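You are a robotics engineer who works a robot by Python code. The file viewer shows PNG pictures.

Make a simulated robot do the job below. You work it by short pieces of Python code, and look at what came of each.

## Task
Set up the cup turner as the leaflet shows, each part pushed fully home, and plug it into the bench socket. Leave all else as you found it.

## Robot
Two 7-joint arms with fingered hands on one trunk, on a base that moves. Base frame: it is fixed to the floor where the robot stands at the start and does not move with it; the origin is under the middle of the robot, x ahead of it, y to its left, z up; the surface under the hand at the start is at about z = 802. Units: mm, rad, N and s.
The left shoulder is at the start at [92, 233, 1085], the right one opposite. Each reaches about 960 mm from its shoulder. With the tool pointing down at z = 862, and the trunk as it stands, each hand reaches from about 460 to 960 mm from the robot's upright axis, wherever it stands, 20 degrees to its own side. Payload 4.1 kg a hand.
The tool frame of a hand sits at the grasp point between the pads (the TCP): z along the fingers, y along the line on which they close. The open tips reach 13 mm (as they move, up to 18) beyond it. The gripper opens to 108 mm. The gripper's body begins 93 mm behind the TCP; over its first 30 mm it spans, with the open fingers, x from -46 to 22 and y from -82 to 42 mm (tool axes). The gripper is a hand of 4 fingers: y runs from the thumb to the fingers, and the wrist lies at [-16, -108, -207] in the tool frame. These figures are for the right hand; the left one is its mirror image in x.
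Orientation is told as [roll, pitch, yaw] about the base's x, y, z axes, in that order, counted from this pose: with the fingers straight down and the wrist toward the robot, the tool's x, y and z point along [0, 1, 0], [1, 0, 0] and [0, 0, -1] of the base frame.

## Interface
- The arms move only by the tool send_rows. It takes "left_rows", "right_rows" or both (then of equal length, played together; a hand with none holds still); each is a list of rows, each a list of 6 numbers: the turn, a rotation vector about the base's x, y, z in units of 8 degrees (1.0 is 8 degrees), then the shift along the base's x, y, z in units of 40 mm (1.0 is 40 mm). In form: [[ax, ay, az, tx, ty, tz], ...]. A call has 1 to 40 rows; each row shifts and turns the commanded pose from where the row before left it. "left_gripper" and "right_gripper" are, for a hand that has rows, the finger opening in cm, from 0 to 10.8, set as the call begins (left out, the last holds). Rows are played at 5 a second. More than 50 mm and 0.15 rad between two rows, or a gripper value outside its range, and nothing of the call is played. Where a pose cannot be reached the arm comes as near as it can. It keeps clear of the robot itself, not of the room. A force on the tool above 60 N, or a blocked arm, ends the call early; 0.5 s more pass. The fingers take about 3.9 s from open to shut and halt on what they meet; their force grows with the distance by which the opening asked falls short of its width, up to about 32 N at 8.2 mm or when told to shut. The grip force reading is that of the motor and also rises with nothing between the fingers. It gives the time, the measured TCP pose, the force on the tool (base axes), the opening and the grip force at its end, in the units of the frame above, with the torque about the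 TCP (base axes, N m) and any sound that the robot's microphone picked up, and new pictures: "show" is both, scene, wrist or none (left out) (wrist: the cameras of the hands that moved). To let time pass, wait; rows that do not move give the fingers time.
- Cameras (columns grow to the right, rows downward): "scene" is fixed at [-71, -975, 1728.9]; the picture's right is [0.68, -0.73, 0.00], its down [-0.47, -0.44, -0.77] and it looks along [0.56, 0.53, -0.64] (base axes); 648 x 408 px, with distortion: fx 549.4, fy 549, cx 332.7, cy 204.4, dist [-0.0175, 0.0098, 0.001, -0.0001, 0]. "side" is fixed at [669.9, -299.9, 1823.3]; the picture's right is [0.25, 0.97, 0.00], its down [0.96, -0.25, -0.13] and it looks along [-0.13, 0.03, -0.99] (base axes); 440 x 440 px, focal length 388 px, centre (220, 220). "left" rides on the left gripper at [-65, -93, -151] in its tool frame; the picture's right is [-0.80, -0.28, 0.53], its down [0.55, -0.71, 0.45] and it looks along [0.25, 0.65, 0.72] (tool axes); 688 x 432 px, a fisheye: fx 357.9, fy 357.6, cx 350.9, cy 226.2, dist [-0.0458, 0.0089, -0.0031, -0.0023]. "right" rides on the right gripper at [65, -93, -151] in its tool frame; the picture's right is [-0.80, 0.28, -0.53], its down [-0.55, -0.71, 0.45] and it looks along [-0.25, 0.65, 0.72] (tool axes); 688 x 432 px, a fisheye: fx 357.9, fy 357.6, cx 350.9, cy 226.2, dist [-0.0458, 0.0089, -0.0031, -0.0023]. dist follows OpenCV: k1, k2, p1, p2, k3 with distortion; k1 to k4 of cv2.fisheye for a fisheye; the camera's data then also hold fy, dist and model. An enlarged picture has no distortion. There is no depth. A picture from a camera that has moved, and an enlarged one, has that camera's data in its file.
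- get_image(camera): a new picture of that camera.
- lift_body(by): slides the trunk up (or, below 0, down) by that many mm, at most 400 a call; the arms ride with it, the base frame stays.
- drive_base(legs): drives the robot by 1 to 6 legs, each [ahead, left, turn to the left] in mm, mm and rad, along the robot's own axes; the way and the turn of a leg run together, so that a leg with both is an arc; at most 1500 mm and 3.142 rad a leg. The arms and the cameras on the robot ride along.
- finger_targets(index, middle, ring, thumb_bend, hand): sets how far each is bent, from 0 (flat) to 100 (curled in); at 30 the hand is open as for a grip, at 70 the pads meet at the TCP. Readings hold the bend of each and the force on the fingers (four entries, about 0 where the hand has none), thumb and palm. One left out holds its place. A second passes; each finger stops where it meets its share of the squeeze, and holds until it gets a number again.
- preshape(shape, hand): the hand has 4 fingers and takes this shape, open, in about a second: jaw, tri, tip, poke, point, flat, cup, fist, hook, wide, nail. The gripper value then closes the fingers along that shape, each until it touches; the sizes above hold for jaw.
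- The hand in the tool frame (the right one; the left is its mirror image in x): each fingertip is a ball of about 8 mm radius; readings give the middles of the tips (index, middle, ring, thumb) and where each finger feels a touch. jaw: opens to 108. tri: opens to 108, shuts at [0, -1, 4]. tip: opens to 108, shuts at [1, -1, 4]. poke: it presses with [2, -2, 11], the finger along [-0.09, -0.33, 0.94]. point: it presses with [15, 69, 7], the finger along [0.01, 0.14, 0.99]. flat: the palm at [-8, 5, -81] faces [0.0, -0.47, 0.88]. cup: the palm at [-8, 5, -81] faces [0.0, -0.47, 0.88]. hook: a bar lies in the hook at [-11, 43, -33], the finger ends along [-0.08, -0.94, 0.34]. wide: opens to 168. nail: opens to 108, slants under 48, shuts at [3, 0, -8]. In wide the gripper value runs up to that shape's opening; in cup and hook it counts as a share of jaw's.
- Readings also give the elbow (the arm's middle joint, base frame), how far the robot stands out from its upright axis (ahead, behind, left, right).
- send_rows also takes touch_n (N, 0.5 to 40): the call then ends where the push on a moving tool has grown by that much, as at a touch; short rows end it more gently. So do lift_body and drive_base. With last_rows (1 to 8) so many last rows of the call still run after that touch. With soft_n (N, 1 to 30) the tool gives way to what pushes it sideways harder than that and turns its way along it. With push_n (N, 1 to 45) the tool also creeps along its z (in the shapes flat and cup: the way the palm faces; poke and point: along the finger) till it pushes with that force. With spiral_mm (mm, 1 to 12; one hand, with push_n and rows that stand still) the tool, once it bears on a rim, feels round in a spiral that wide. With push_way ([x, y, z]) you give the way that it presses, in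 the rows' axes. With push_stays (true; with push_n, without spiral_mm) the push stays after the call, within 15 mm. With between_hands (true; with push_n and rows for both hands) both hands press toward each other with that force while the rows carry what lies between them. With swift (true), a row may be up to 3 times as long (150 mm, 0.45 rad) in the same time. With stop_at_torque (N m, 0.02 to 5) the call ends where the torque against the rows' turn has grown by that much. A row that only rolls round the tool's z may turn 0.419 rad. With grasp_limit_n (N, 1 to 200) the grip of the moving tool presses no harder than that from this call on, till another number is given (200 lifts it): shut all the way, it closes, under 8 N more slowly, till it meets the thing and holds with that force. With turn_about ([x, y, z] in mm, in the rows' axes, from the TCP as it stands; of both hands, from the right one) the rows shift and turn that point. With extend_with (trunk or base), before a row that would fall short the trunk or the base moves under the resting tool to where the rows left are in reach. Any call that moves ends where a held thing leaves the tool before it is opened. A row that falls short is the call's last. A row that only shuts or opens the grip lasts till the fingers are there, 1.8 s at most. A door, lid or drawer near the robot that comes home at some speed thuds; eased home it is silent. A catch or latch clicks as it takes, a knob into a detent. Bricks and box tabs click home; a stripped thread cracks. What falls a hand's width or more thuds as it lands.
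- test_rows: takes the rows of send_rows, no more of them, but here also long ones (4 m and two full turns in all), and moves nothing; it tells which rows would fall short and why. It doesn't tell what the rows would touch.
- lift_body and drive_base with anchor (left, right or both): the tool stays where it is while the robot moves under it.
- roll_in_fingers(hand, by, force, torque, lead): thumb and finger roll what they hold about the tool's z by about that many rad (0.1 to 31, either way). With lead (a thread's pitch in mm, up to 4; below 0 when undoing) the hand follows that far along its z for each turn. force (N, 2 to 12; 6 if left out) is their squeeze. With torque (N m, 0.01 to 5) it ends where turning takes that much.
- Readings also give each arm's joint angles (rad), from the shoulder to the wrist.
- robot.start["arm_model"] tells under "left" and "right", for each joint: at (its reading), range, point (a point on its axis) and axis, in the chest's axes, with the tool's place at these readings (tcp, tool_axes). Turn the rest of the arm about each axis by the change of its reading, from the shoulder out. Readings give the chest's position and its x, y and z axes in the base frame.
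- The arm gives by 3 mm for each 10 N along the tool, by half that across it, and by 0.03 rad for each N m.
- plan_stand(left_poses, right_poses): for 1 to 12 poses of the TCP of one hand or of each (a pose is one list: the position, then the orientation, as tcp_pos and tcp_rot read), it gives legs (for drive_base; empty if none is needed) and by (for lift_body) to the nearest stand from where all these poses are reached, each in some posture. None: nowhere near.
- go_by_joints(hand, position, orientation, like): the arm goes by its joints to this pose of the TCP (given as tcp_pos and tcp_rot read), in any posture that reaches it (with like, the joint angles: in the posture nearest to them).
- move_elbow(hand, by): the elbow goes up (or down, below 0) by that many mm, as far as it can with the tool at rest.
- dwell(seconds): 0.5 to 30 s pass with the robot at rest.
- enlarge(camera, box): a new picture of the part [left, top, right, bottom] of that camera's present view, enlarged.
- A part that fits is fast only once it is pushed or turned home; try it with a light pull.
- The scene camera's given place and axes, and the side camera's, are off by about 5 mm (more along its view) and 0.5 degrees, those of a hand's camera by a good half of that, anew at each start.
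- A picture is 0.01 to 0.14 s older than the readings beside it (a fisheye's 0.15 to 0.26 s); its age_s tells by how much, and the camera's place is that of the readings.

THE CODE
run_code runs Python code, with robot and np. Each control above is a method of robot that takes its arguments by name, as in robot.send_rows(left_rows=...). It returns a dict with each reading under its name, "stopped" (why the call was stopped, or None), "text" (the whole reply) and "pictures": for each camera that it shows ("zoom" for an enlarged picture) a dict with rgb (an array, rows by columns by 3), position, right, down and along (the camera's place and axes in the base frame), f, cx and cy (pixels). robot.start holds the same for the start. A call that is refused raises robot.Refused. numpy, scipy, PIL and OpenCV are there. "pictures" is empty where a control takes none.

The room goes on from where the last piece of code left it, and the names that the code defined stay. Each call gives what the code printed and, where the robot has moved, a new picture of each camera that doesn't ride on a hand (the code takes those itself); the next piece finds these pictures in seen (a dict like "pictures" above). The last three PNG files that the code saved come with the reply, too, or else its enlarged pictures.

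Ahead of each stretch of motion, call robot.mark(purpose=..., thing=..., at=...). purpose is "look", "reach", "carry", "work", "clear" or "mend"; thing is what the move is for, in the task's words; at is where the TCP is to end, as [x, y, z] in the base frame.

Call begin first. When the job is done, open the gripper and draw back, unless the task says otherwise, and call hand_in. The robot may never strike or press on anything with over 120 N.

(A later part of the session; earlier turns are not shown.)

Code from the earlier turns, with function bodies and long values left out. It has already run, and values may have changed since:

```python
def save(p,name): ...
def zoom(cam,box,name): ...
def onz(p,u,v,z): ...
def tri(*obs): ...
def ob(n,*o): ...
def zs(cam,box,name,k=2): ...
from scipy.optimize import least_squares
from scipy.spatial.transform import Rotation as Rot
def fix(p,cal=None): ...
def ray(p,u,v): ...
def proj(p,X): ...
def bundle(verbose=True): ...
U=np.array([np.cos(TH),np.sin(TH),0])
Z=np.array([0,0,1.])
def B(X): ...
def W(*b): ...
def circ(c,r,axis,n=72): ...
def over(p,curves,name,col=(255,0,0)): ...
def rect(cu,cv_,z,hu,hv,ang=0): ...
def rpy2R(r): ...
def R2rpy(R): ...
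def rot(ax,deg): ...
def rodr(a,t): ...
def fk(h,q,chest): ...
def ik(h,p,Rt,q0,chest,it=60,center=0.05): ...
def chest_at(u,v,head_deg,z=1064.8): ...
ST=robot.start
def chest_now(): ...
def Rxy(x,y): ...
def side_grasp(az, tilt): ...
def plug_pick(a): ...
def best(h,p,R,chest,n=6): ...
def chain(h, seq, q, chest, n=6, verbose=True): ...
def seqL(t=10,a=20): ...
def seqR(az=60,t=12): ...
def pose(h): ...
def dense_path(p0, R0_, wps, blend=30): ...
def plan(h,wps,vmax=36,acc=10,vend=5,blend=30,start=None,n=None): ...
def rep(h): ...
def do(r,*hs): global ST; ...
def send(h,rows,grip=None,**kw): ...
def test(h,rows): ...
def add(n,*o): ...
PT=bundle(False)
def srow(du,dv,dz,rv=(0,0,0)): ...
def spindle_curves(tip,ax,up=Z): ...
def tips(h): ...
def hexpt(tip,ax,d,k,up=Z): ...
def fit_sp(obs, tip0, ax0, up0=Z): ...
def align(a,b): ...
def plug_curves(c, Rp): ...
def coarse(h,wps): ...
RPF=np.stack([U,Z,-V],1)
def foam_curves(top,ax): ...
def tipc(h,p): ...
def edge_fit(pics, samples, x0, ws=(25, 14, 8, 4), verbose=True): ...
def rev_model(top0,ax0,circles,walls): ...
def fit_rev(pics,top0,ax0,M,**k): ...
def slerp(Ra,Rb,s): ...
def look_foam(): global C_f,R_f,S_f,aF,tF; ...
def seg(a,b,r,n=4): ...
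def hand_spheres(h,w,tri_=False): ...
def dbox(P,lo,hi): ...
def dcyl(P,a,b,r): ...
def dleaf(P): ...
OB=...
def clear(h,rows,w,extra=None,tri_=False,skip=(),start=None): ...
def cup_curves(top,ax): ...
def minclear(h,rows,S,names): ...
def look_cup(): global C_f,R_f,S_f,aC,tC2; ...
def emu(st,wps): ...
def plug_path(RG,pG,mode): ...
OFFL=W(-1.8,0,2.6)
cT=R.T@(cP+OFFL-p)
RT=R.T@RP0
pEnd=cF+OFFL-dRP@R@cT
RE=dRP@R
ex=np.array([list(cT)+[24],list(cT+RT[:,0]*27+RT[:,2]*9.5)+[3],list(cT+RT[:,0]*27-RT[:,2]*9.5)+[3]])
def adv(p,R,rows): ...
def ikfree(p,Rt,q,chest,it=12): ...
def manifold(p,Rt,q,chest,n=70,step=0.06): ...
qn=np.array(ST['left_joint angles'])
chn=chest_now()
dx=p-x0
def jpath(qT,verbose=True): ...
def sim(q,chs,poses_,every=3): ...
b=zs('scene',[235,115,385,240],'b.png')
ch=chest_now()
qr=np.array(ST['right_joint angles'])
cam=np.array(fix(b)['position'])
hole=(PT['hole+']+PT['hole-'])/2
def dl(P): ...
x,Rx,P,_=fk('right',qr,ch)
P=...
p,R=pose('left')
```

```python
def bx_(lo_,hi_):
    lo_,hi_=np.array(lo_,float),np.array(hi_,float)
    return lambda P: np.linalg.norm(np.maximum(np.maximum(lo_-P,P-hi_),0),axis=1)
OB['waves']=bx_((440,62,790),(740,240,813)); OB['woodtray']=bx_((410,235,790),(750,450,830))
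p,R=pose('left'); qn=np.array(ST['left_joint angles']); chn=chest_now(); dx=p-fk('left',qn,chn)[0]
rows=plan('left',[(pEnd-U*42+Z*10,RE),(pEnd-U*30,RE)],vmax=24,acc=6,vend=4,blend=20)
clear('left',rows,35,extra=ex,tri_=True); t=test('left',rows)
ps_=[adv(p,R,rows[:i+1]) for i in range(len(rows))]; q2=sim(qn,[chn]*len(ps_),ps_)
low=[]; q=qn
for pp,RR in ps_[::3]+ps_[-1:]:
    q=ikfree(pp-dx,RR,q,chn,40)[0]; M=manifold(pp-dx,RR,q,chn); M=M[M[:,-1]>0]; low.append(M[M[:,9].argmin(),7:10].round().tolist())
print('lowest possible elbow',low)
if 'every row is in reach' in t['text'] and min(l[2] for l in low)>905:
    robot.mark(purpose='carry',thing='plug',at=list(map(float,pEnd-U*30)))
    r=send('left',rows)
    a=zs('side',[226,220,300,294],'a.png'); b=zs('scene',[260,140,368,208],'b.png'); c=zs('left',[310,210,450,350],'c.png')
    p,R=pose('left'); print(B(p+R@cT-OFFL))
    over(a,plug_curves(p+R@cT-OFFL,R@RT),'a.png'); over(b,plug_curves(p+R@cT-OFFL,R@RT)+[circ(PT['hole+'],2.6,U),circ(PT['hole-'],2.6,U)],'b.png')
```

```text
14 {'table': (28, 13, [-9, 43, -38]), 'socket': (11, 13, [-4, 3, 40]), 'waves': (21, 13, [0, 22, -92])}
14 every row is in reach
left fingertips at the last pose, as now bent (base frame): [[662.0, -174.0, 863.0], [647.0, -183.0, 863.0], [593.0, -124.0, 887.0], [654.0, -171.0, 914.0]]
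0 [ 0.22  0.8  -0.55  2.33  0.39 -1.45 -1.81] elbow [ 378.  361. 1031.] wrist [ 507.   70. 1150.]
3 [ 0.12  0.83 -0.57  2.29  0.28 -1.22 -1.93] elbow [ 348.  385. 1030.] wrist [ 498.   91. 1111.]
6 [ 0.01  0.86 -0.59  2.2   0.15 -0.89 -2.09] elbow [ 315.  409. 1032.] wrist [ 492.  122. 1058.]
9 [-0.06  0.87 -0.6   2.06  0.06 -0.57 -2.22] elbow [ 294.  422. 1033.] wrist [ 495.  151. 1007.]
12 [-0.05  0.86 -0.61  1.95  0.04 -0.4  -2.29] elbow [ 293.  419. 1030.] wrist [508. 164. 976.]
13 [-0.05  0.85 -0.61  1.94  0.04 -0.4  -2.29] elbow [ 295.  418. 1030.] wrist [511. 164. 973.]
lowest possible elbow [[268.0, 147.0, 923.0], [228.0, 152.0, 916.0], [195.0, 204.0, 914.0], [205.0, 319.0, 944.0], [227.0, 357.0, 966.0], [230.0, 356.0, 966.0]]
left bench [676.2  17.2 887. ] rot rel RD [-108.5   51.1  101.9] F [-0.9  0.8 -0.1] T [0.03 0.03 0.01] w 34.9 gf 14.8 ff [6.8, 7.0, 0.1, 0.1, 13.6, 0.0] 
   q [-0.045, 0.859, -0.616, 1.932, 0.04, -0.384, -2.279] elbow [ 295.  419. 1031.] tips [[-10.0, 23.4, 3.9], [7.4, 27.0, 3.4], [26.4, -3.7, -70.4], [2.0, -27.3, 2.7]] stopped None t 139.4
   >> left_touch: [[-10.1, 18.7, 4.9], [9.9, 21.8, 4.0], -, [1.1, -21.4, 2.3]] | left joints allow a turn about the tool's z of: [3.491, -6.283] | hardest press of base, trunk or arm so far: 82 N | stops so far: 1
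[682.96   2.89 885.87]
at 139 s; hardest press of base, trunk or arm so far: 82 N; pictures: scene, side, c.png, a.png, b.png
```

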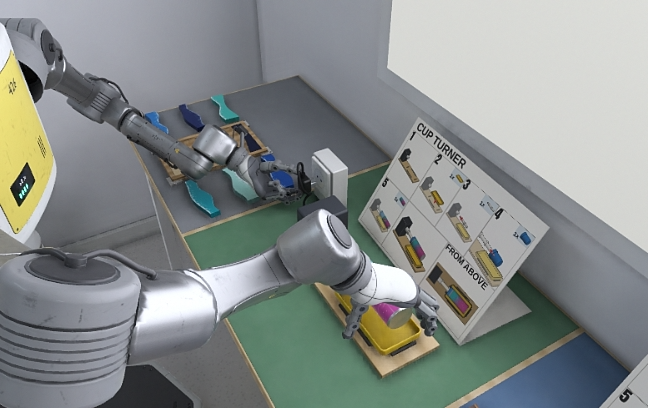

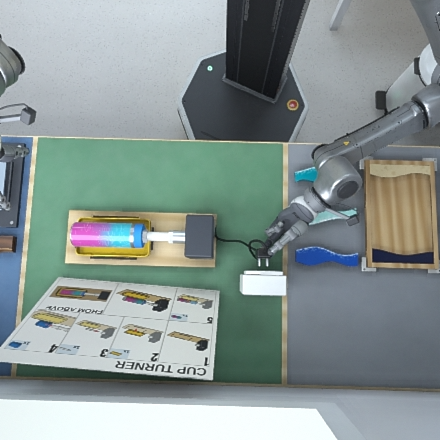

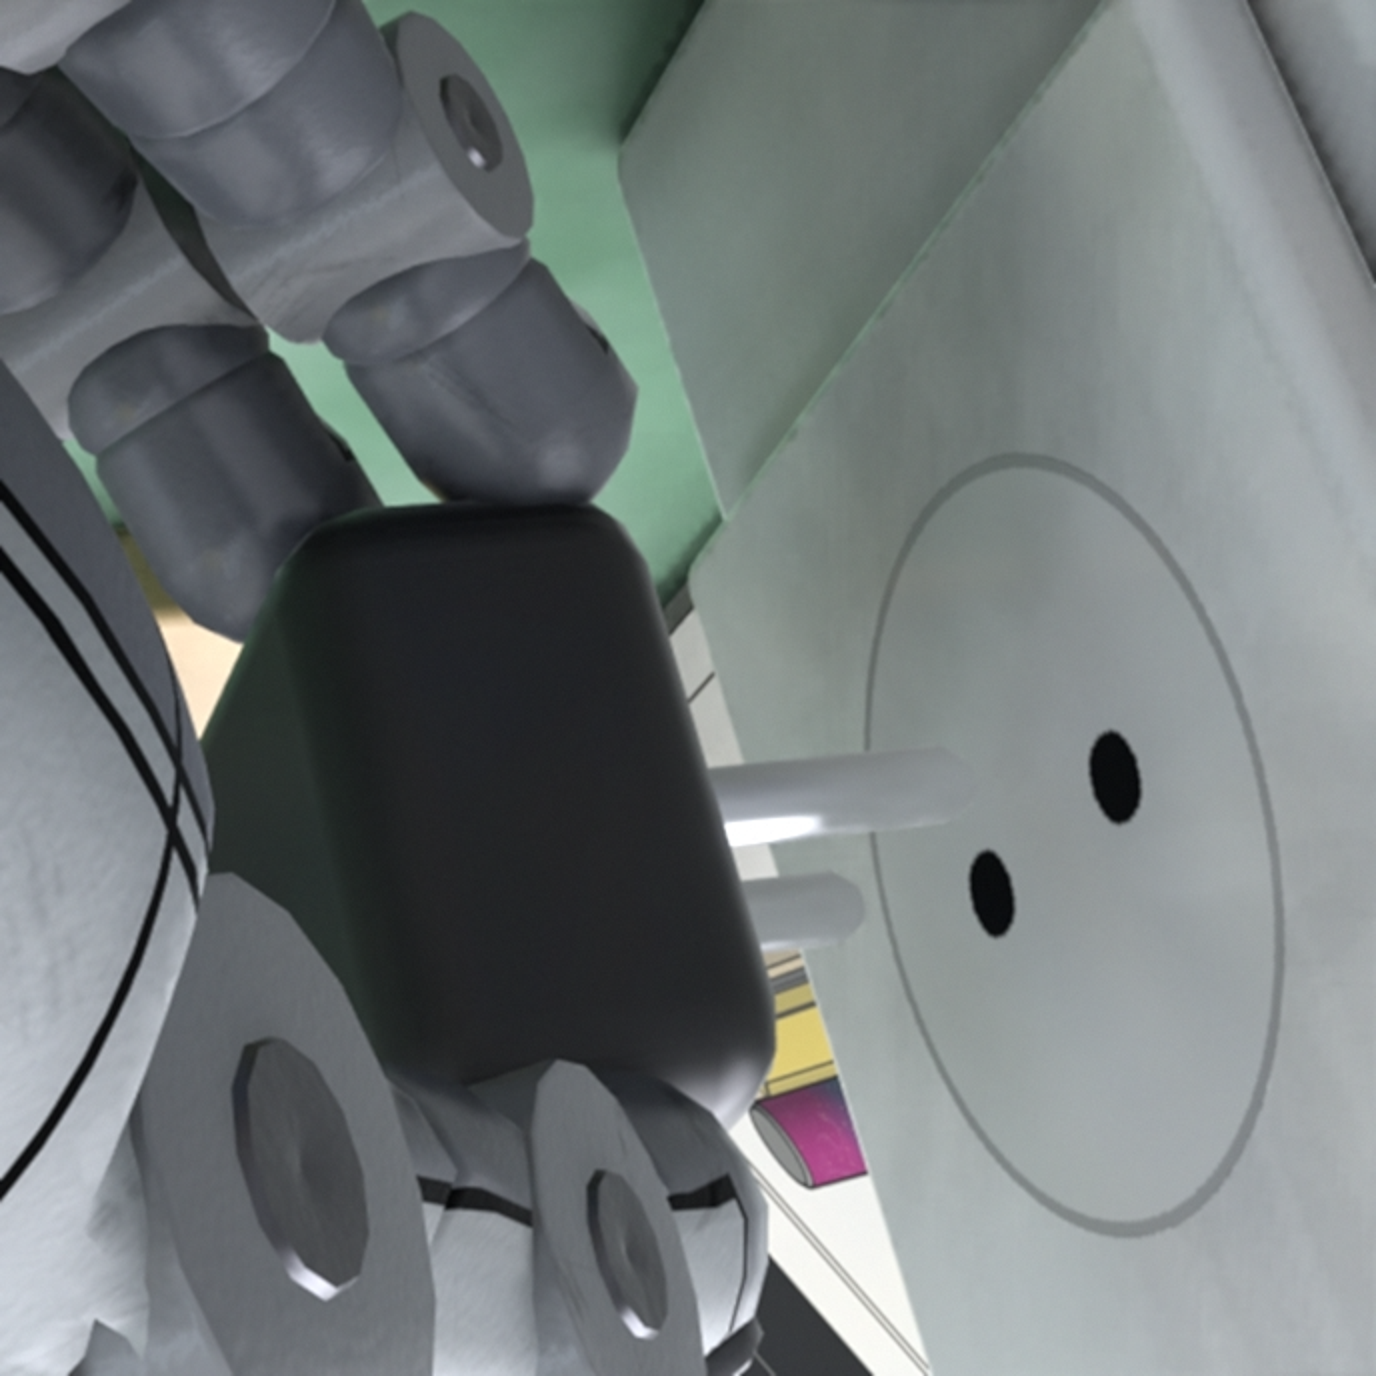

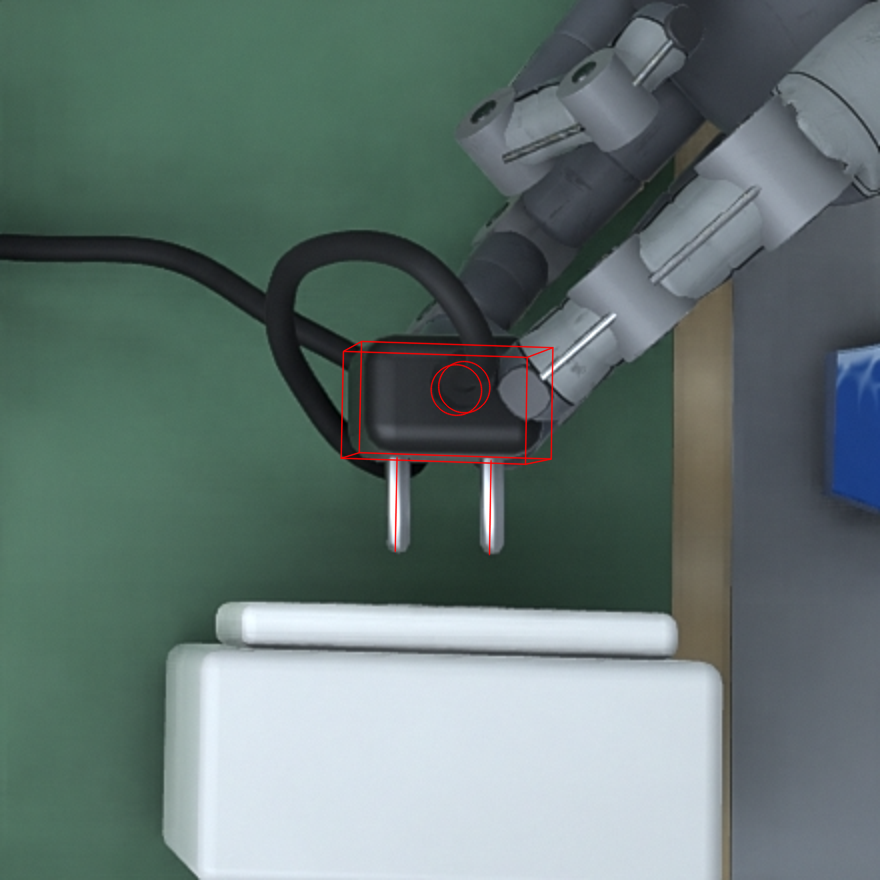

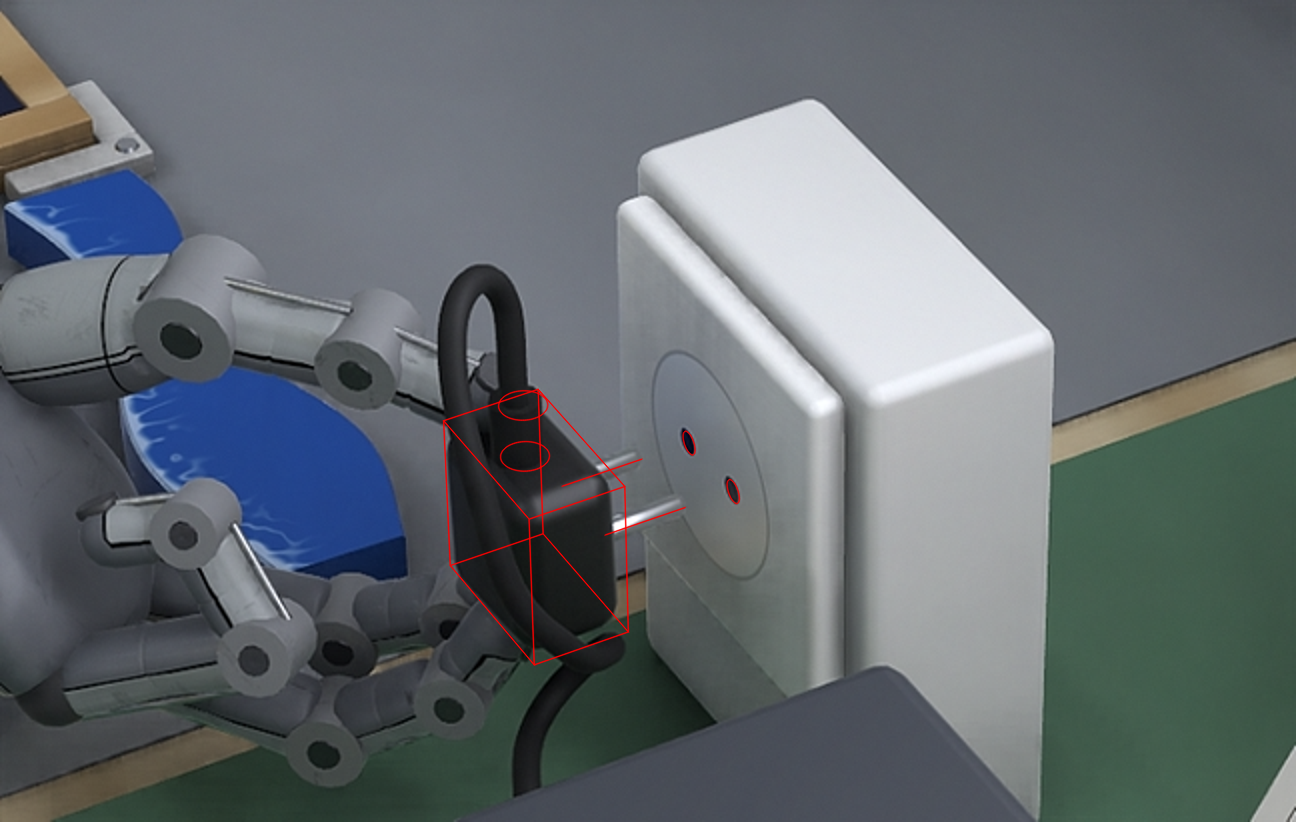

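```python
a=zs('side',[248,244,278,274],'a.png'); b=zs('scene',[300,166,327,186],'b.png'); c=zs('left',[372,272,432,322],'c.png')
p,R=pose('left'); cw=p+R@cT-OFFL; Rw=R@RT
for nm,pc in(('side',a),('scene',b),('left',c)):
    print(nm,pc['rgb'].shape,'holes',proj(pc,np.array([PT['hole+'],PT['hole-']])).round(1).tolist(),'tips',proj(pc,np.array([cw+Rw[:,0]*30-Rw[:,2]*9.5*s for s in(1,-1)])).round(1).tolist())
```

```text
side (880, 880, 3) holes [[550.9, 796.5], [317.2, 789.6]] tips [[560.1, 662.6], [327.6, 655.0]]
scene (822, 1296, 3) holes [[766.9, 429.1], [879.9, 553.2]] tips [[646.7, 470.0], [757.9, 593.8]]
left (1376, 1376, 3) holes [[1059.1, 623.4], [865.5, 806.5]] tips [[828.2, 632.8], [646.4, 820.8]]
at 139 s; hardest press of base, trunk or arm so far: 82 N; pictures: a.png, b.png, c.png
```

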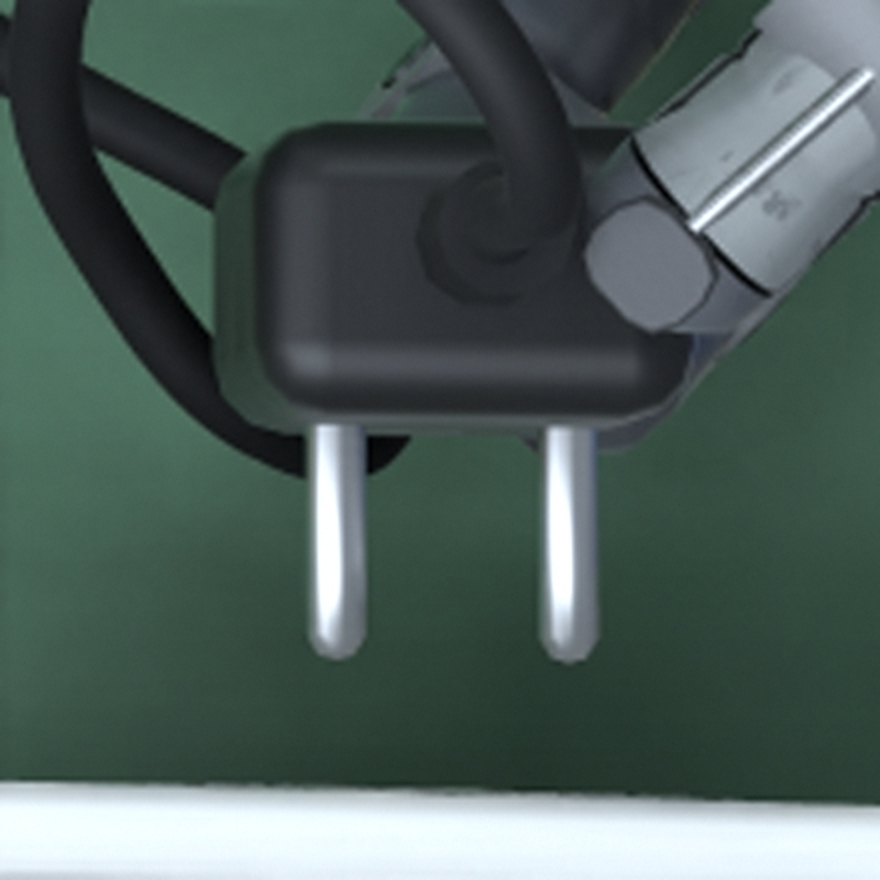

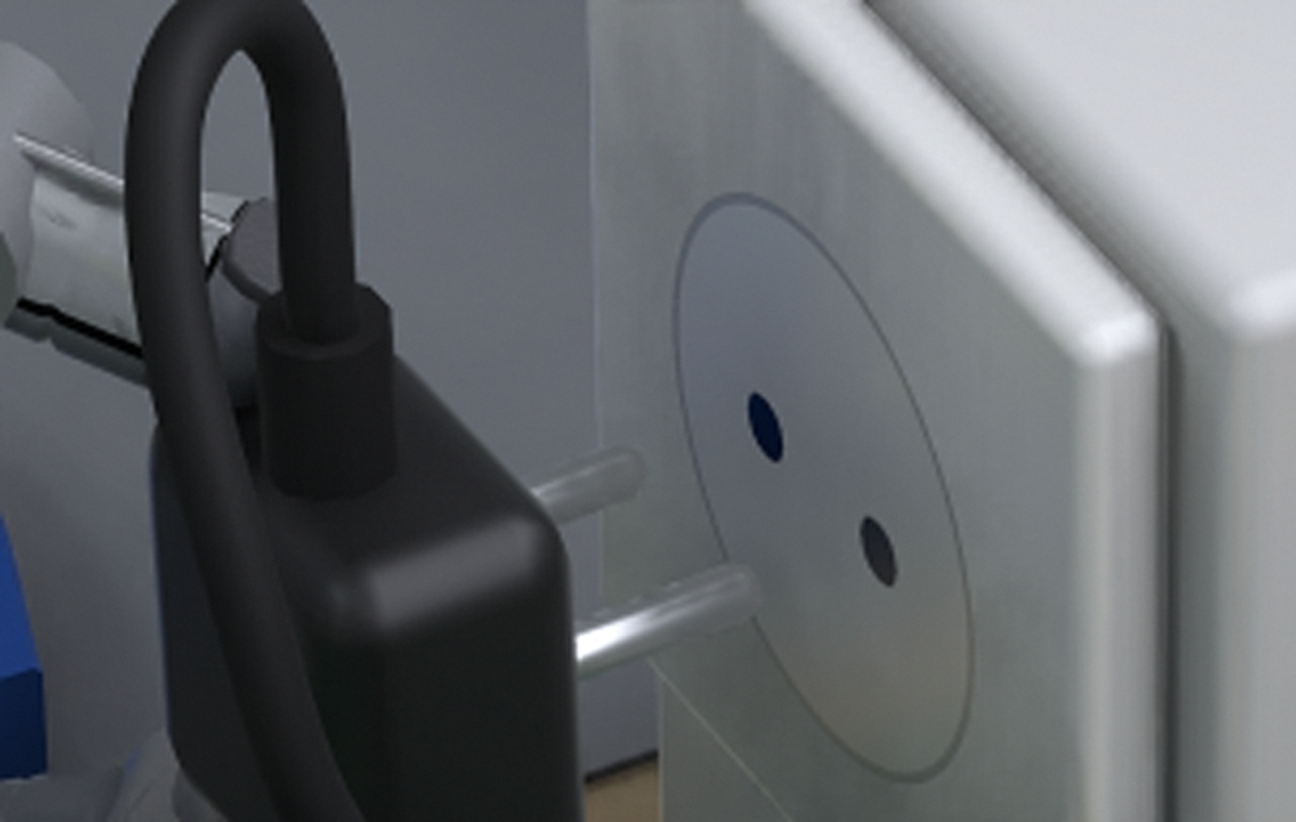

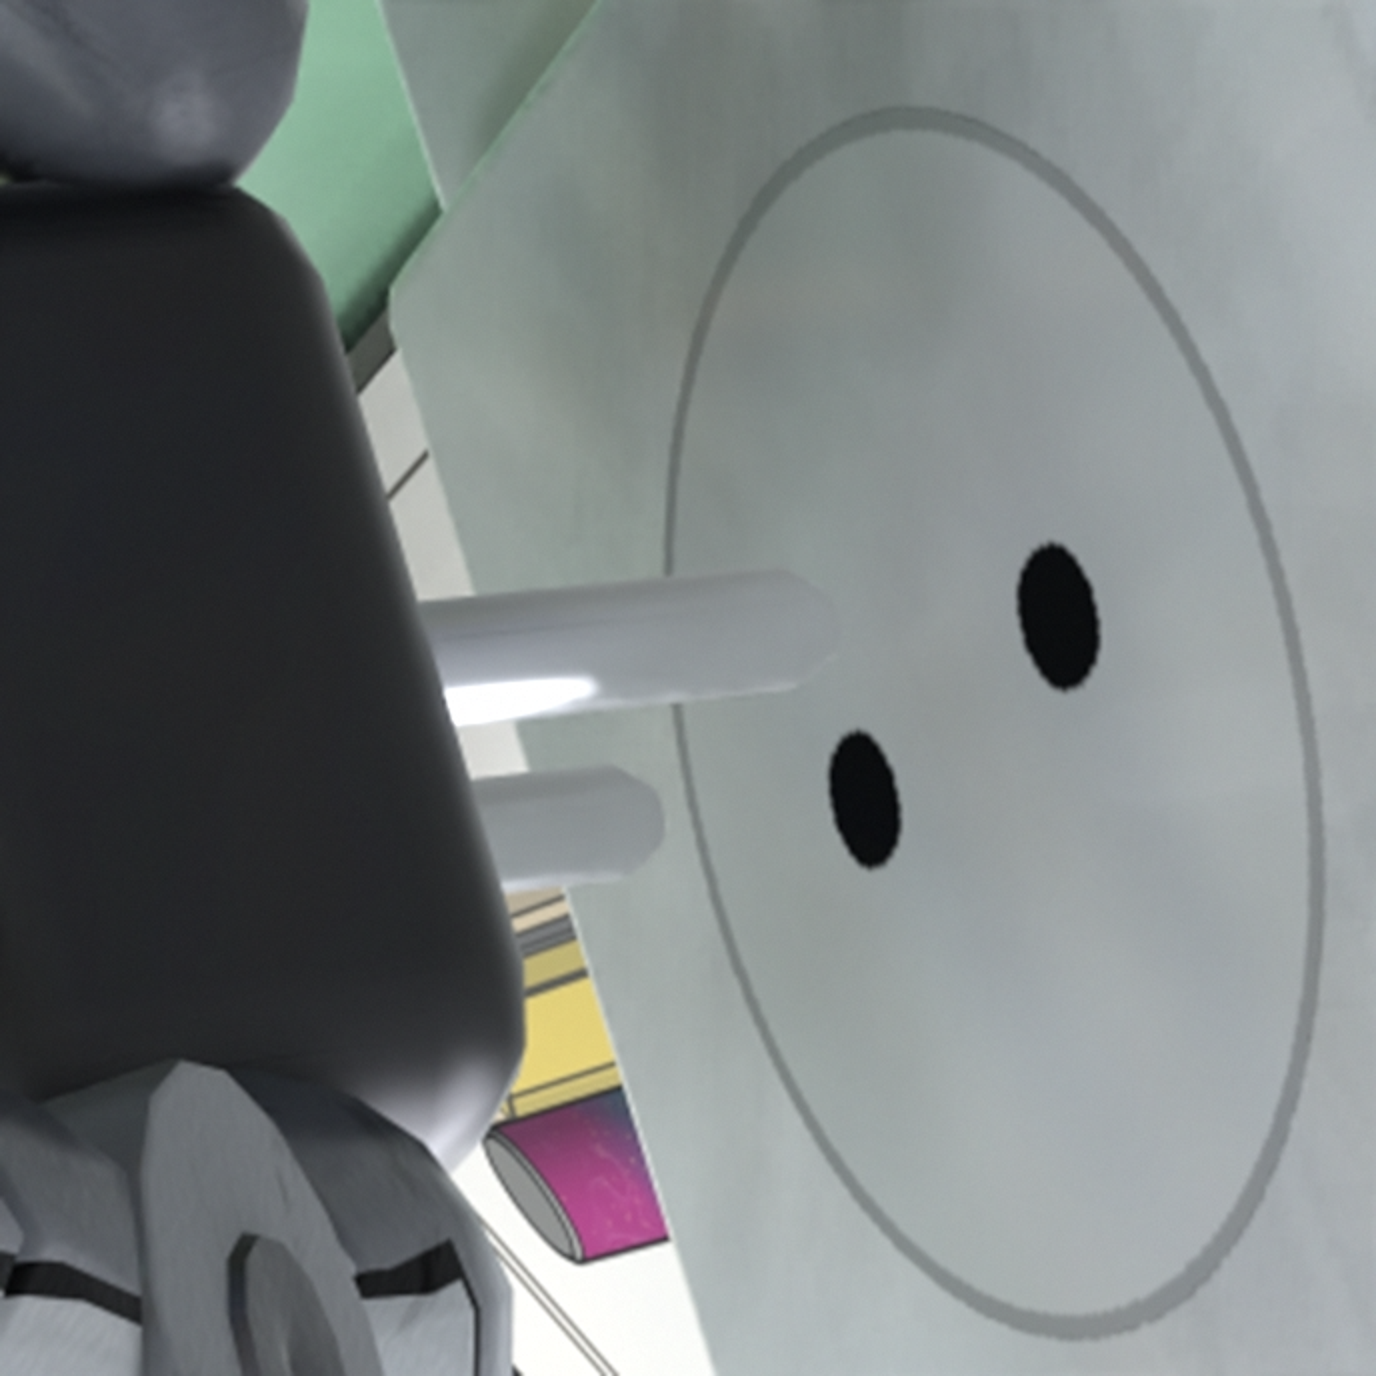

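```python
H=np.array([PT['hole+'],PT['hole-']])
offs={'s':np.zeros(2),'c':np.mean(np.array([[765.5,427],[878.5,551]])-proj(b,H),0),'l':np.mean(np.array([[1059,616],[865,799]])-proj(c,H),0)}
pics={'s':a,'c':b,'l':c}; scale={'s':12.2,'c':15,'l':26}
lines=[('s',1,(570.5,440)),('s',1,(570,630)),('s',-1,(338,440)),('s',-1,(336.5,630)),('c',1,(550,503)),('c',1,(625,474)),('c',-1,(585,653)),('c',-1,(740,590)),('l',1,(450,662)),('l',1,(785,630)),('l',-1,(495,836)),('l',-1,(615,824))]
tipsO=[('s',1,(570,662)),('s',-1,(336.5,659))]
def model(x): return cw+Rw[:,0]*30+W(*x[:3]),Rot.from_rotvec(W(*np.radians(x[3:]))).as_matrix()@Rw
def res_(x):
    t_,Rp=model(x); o=[]
    for k,s,uv in lines:
        A_=proj(pics[k],np.array([t_-Rp[:,2]*9.5*s,t_-Rp[:,2]*9.5*s-Rp[:,0]*19]))+offs[k]; d=A_[1]-A_[0]; d/=np.linalg.norm(d); e=np.array(uv)-A_[0]
        o.append((d[0]*e[1]-d[1]*e[0])/scale[k])
    for k,s,uv in tipsO: o+=list((proj(pics[k],np.array([t_-Rp[:,2]*9.5*s]))[0]+offs[k]-uv)/scale[k])
    return np.array(o)
s_=least_squares(res_,np.zeros(6)); tM,RM=model(s_.x)
print(s_.x.round(2),s_.fun.round(2)); print('tip mid',B(tM),'holes',B(H.mean(0)),B(H)); corr=np.degrees(B(Rot.from_matrix(RPF@RM.T).as_rotvec())); print('rot corr deg',corr)
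```

```text
[ 0.12  0.64  0.25 -0.89 -1.93  0.84] [ 0.23  0.16  0.14  0.04 -0.33 -0.31 -0.3  -0.1  -0.18 -0.16 -0.11 -0.14 -0.15  0.05 -0.04 -0.05]
tip mid [713.08   3.44 886.05] holes [723.85   2.1  886.29] [[723.85  11.62 886.29]
 [723.85  -7.42 886.3 ]]
rot corr deg [ 1.21  1.8  -0.64]
at 139 s; hardest press of base, trunk or arm so far: 82 N; pictures: none, as the robot has not moved
```

```python
p,R=pose('left'); tT=R.T@(tM-p); RT=R.T@RM
dRc=Rot.from_rotvec(W(*np.radians(corr*0.9))).as_matrix(); RI=dRc@R
pHome=H.mean(0)+U*19-RI@tT
robot.mark(purpose='work',thing='plug',at=list(map(float,pHome)))
rows=plan('left',[(pHome-U*20.5,RI)],vmax=6,acc=4,vend=3)
r=send('left',rows,touch_n=3)
a=zs('side',[248,244,278,274],'a.png'); b=zs('scene',[300,166,327,186],'b.png'); c=zs('left',[372,272,432,322],'c.png')
p,R=pose('left'); print(B(p+R@tT),B(pHome))
```

```text
left bench [684.1  16.6 889. ] rot rel RD [-105.9   50.7  103.5] F [ 0.9  0.6 -1.4] T [-0.01  0.01  0.02] w 33.9 gf 14.7 ff [6.9, 6.9, 0.1, 0.0, 13.3, 0.0] 
   q [0.007, 0.915, -0.658, 1.934, 0.101, -0.405, -2.267] elbow [ 314.  424. 1048.] tips [[-10.0, 23.4, 3.9], [7.4, 27.0, 3.4], [26.4, -3.7, -70.4], [2.0, -27.3, 2.7]] stopped None t 140.5
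   >> left_touch: [[-10.3, 18.1, 5.2], [9.4, 20.8, 4.6], -, [1.0, -21.6, 3.0]] | left joints allow a turn about the tool's z of: [3.491, -5.585] | hardest press of base, trunk or arm so far: 82 N | stops so far: 1
[720.75   2.42 886.65] [706.2   16.2  888.55]
at 141 s; hardest press of base, trunk or arm so far: 82 N; pictures: scene, side, a.png, b.png, c.png
```

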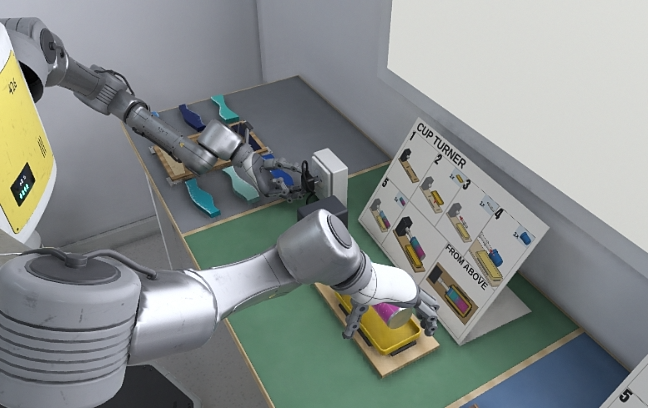

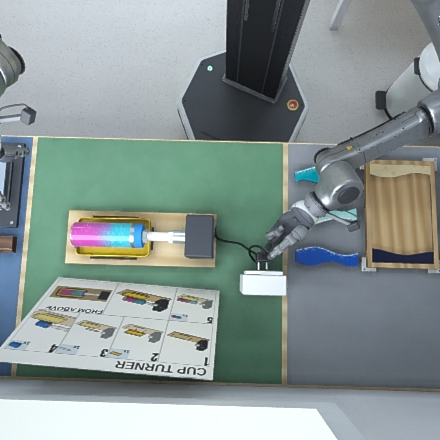

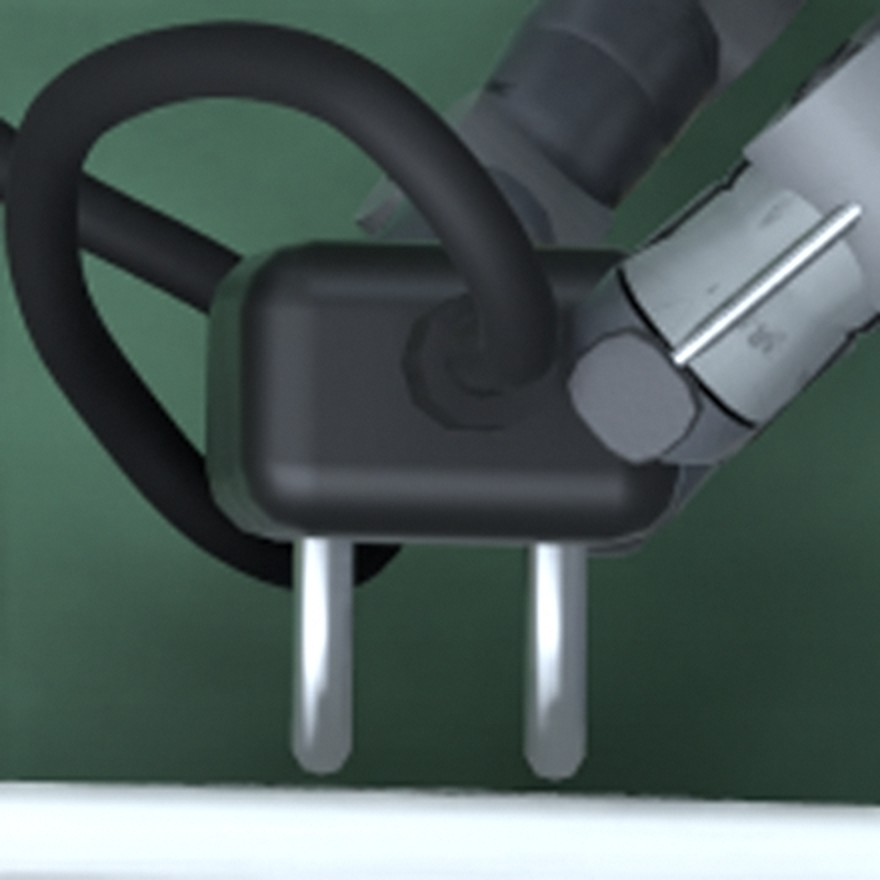

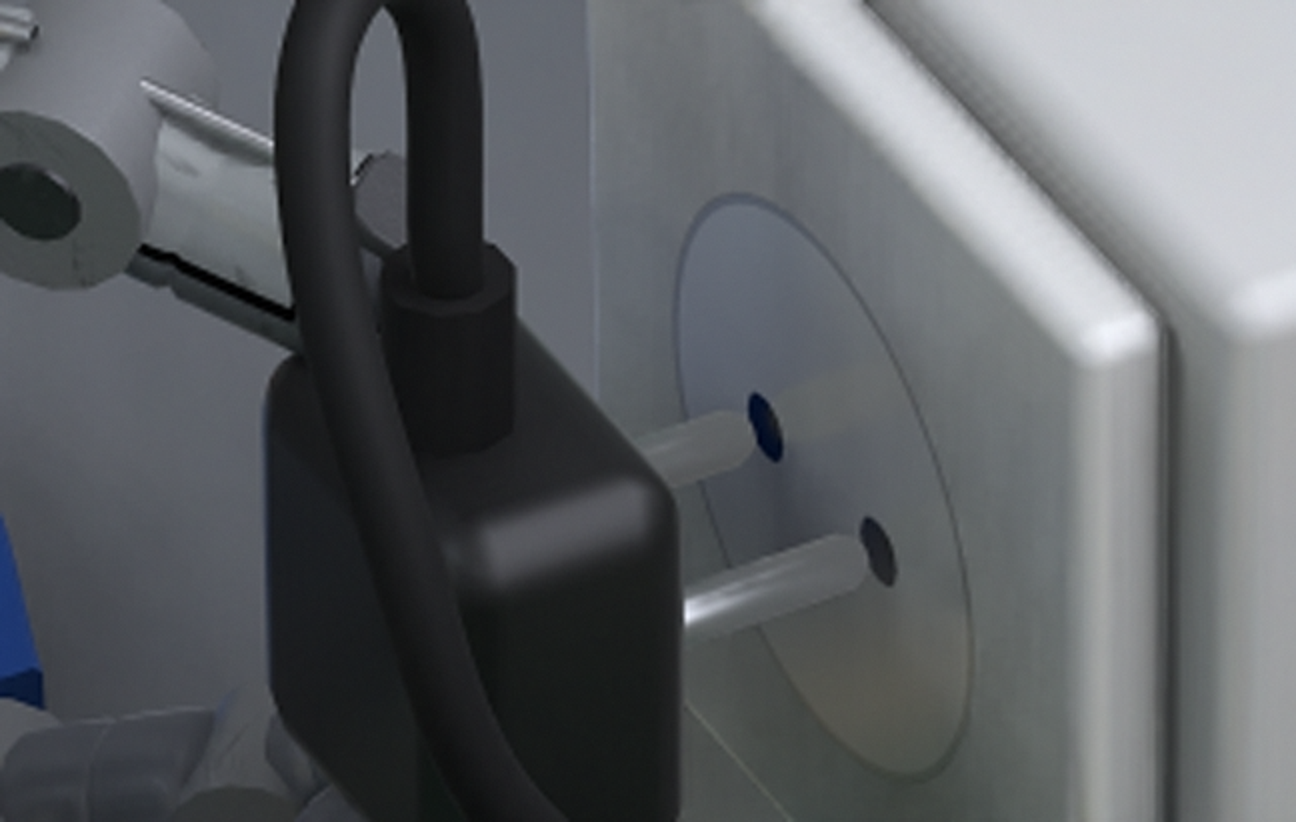

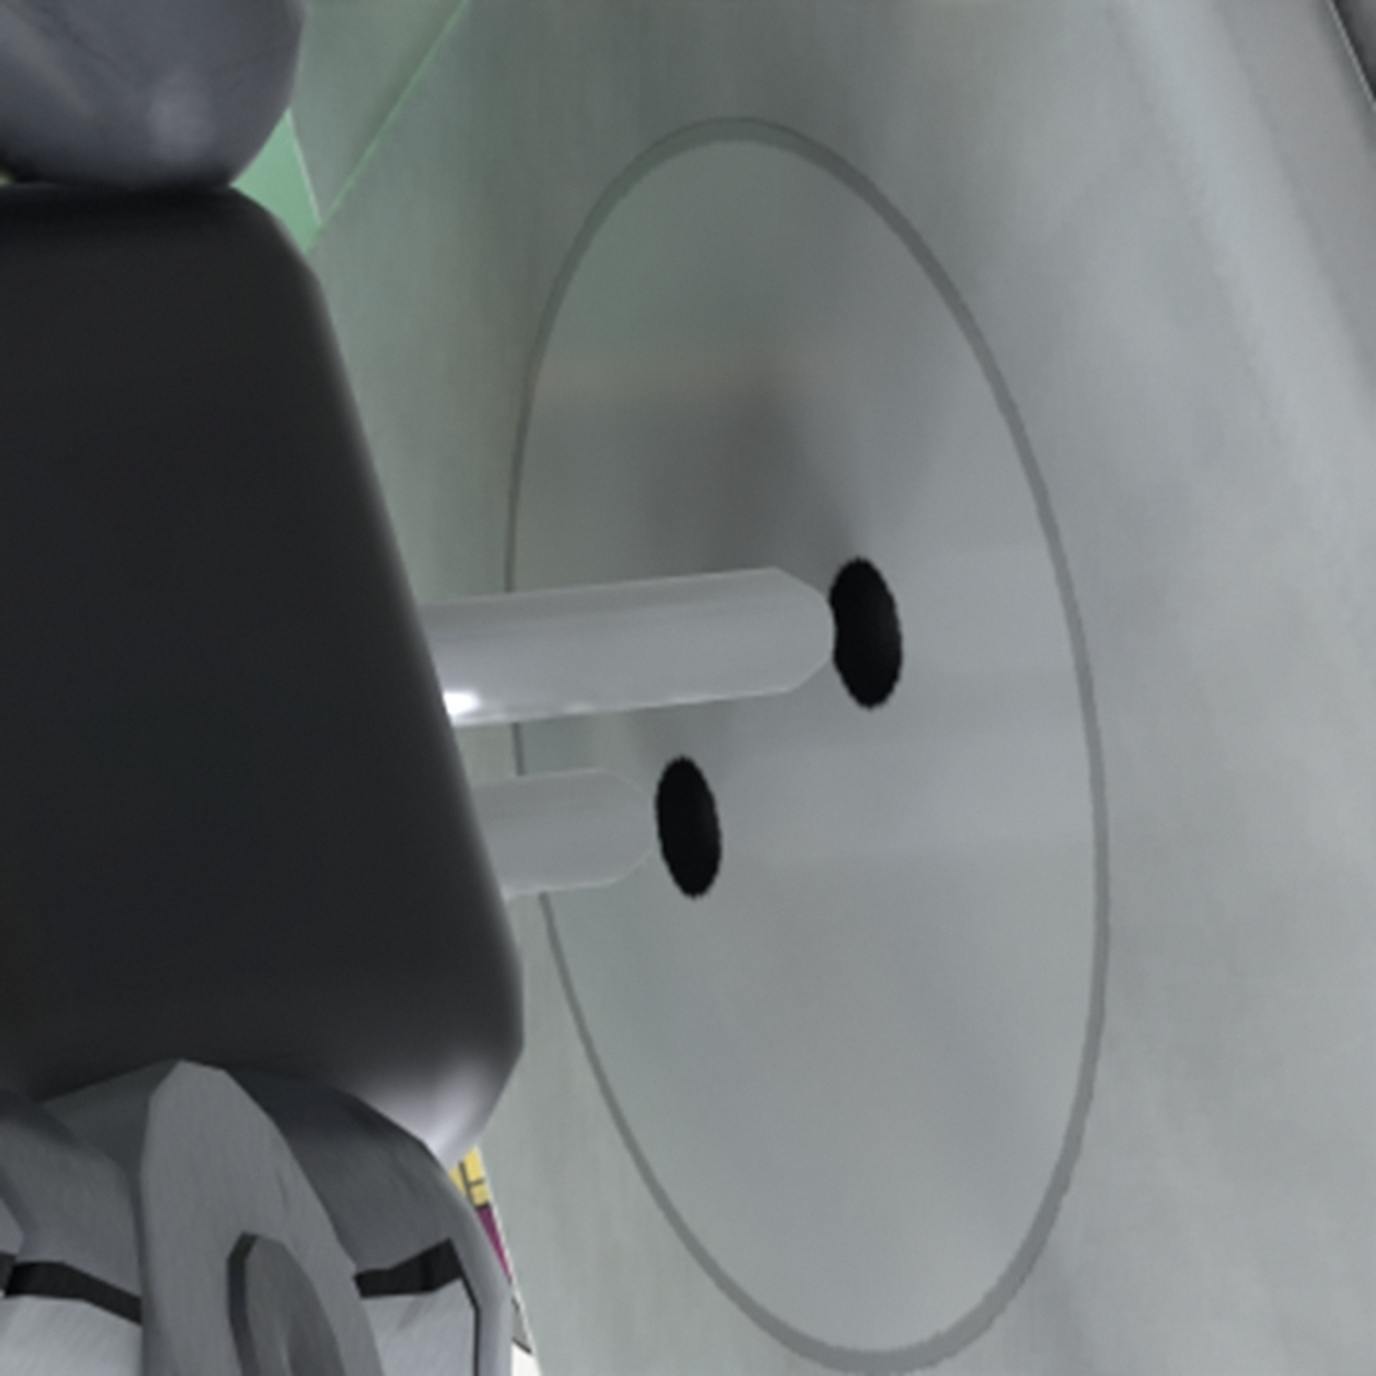

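```python
rows=[srow(1.5,-0.3,0.1)]+[srow(2,0,0)]*2+[srow(2.5,0,0)]*7
r=send('left',rows,touch_n=10,grasp_limit_n=18)
def lookp():
    global a,b,c
    a=zs('side',[244,246,282,284],'a.png'); b=zs('scene',[300,162,336,190],'b.png'); c=zs('left',[340,240,430,330],'c.png')
    p,R=pose('left'); print('tip',B(p+R@tT),'to go',B(pHome-p))
lookp()
```

```text
left bench [699.1  16.2 888.3] rot rel RD [-105.8   50.9  103.2] F [-0.9  1.2  1.7] T [ 0.03 -0.07  0.  ] w 35.0 gf 17.6 ff [8.3, 9.1, 0.0, 0.0, 18.5, 0.0] 
   q [0.047, 0.927, -0.677, 1.895, 0.122, -0.384, -2.26] elbow [ 328.  422. 1051.] tips [[-10.0, 23.4, 3.9], [8.9, 25.9, 4.4], [26.4, -3.7, -70.4], [2.0, -27.3, 2.7]] stopped stopped in row 10 (left hand): the force on the tool changed by as much as was asked; the commanded pose now lies on the row's line, as far along as the tool got t 143.1
   >> left_touch: [[-9.2, 18.5, 3.7], [10.5, 20.3, 3.6], -, [0.4, -21.8, 1.5]] | left joints allow a turn about the tool's z of: [3.491, -5.585] | hardest press of base, trunk or arm so far: 82 N | stops so far: 1 | stopped in row 10 (left hand): the force on the tool changed by as much as was asked; the commanded pose now lies on the row's line, as far along as the tool got
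tip [735.69   1.93 886.03] to go [ 7.09 -0.03  0.25]
at 143 s; hardest press of base, trunk or arm so far: 82 N; pictures: scene, side, a.png, b.png, c.png
```

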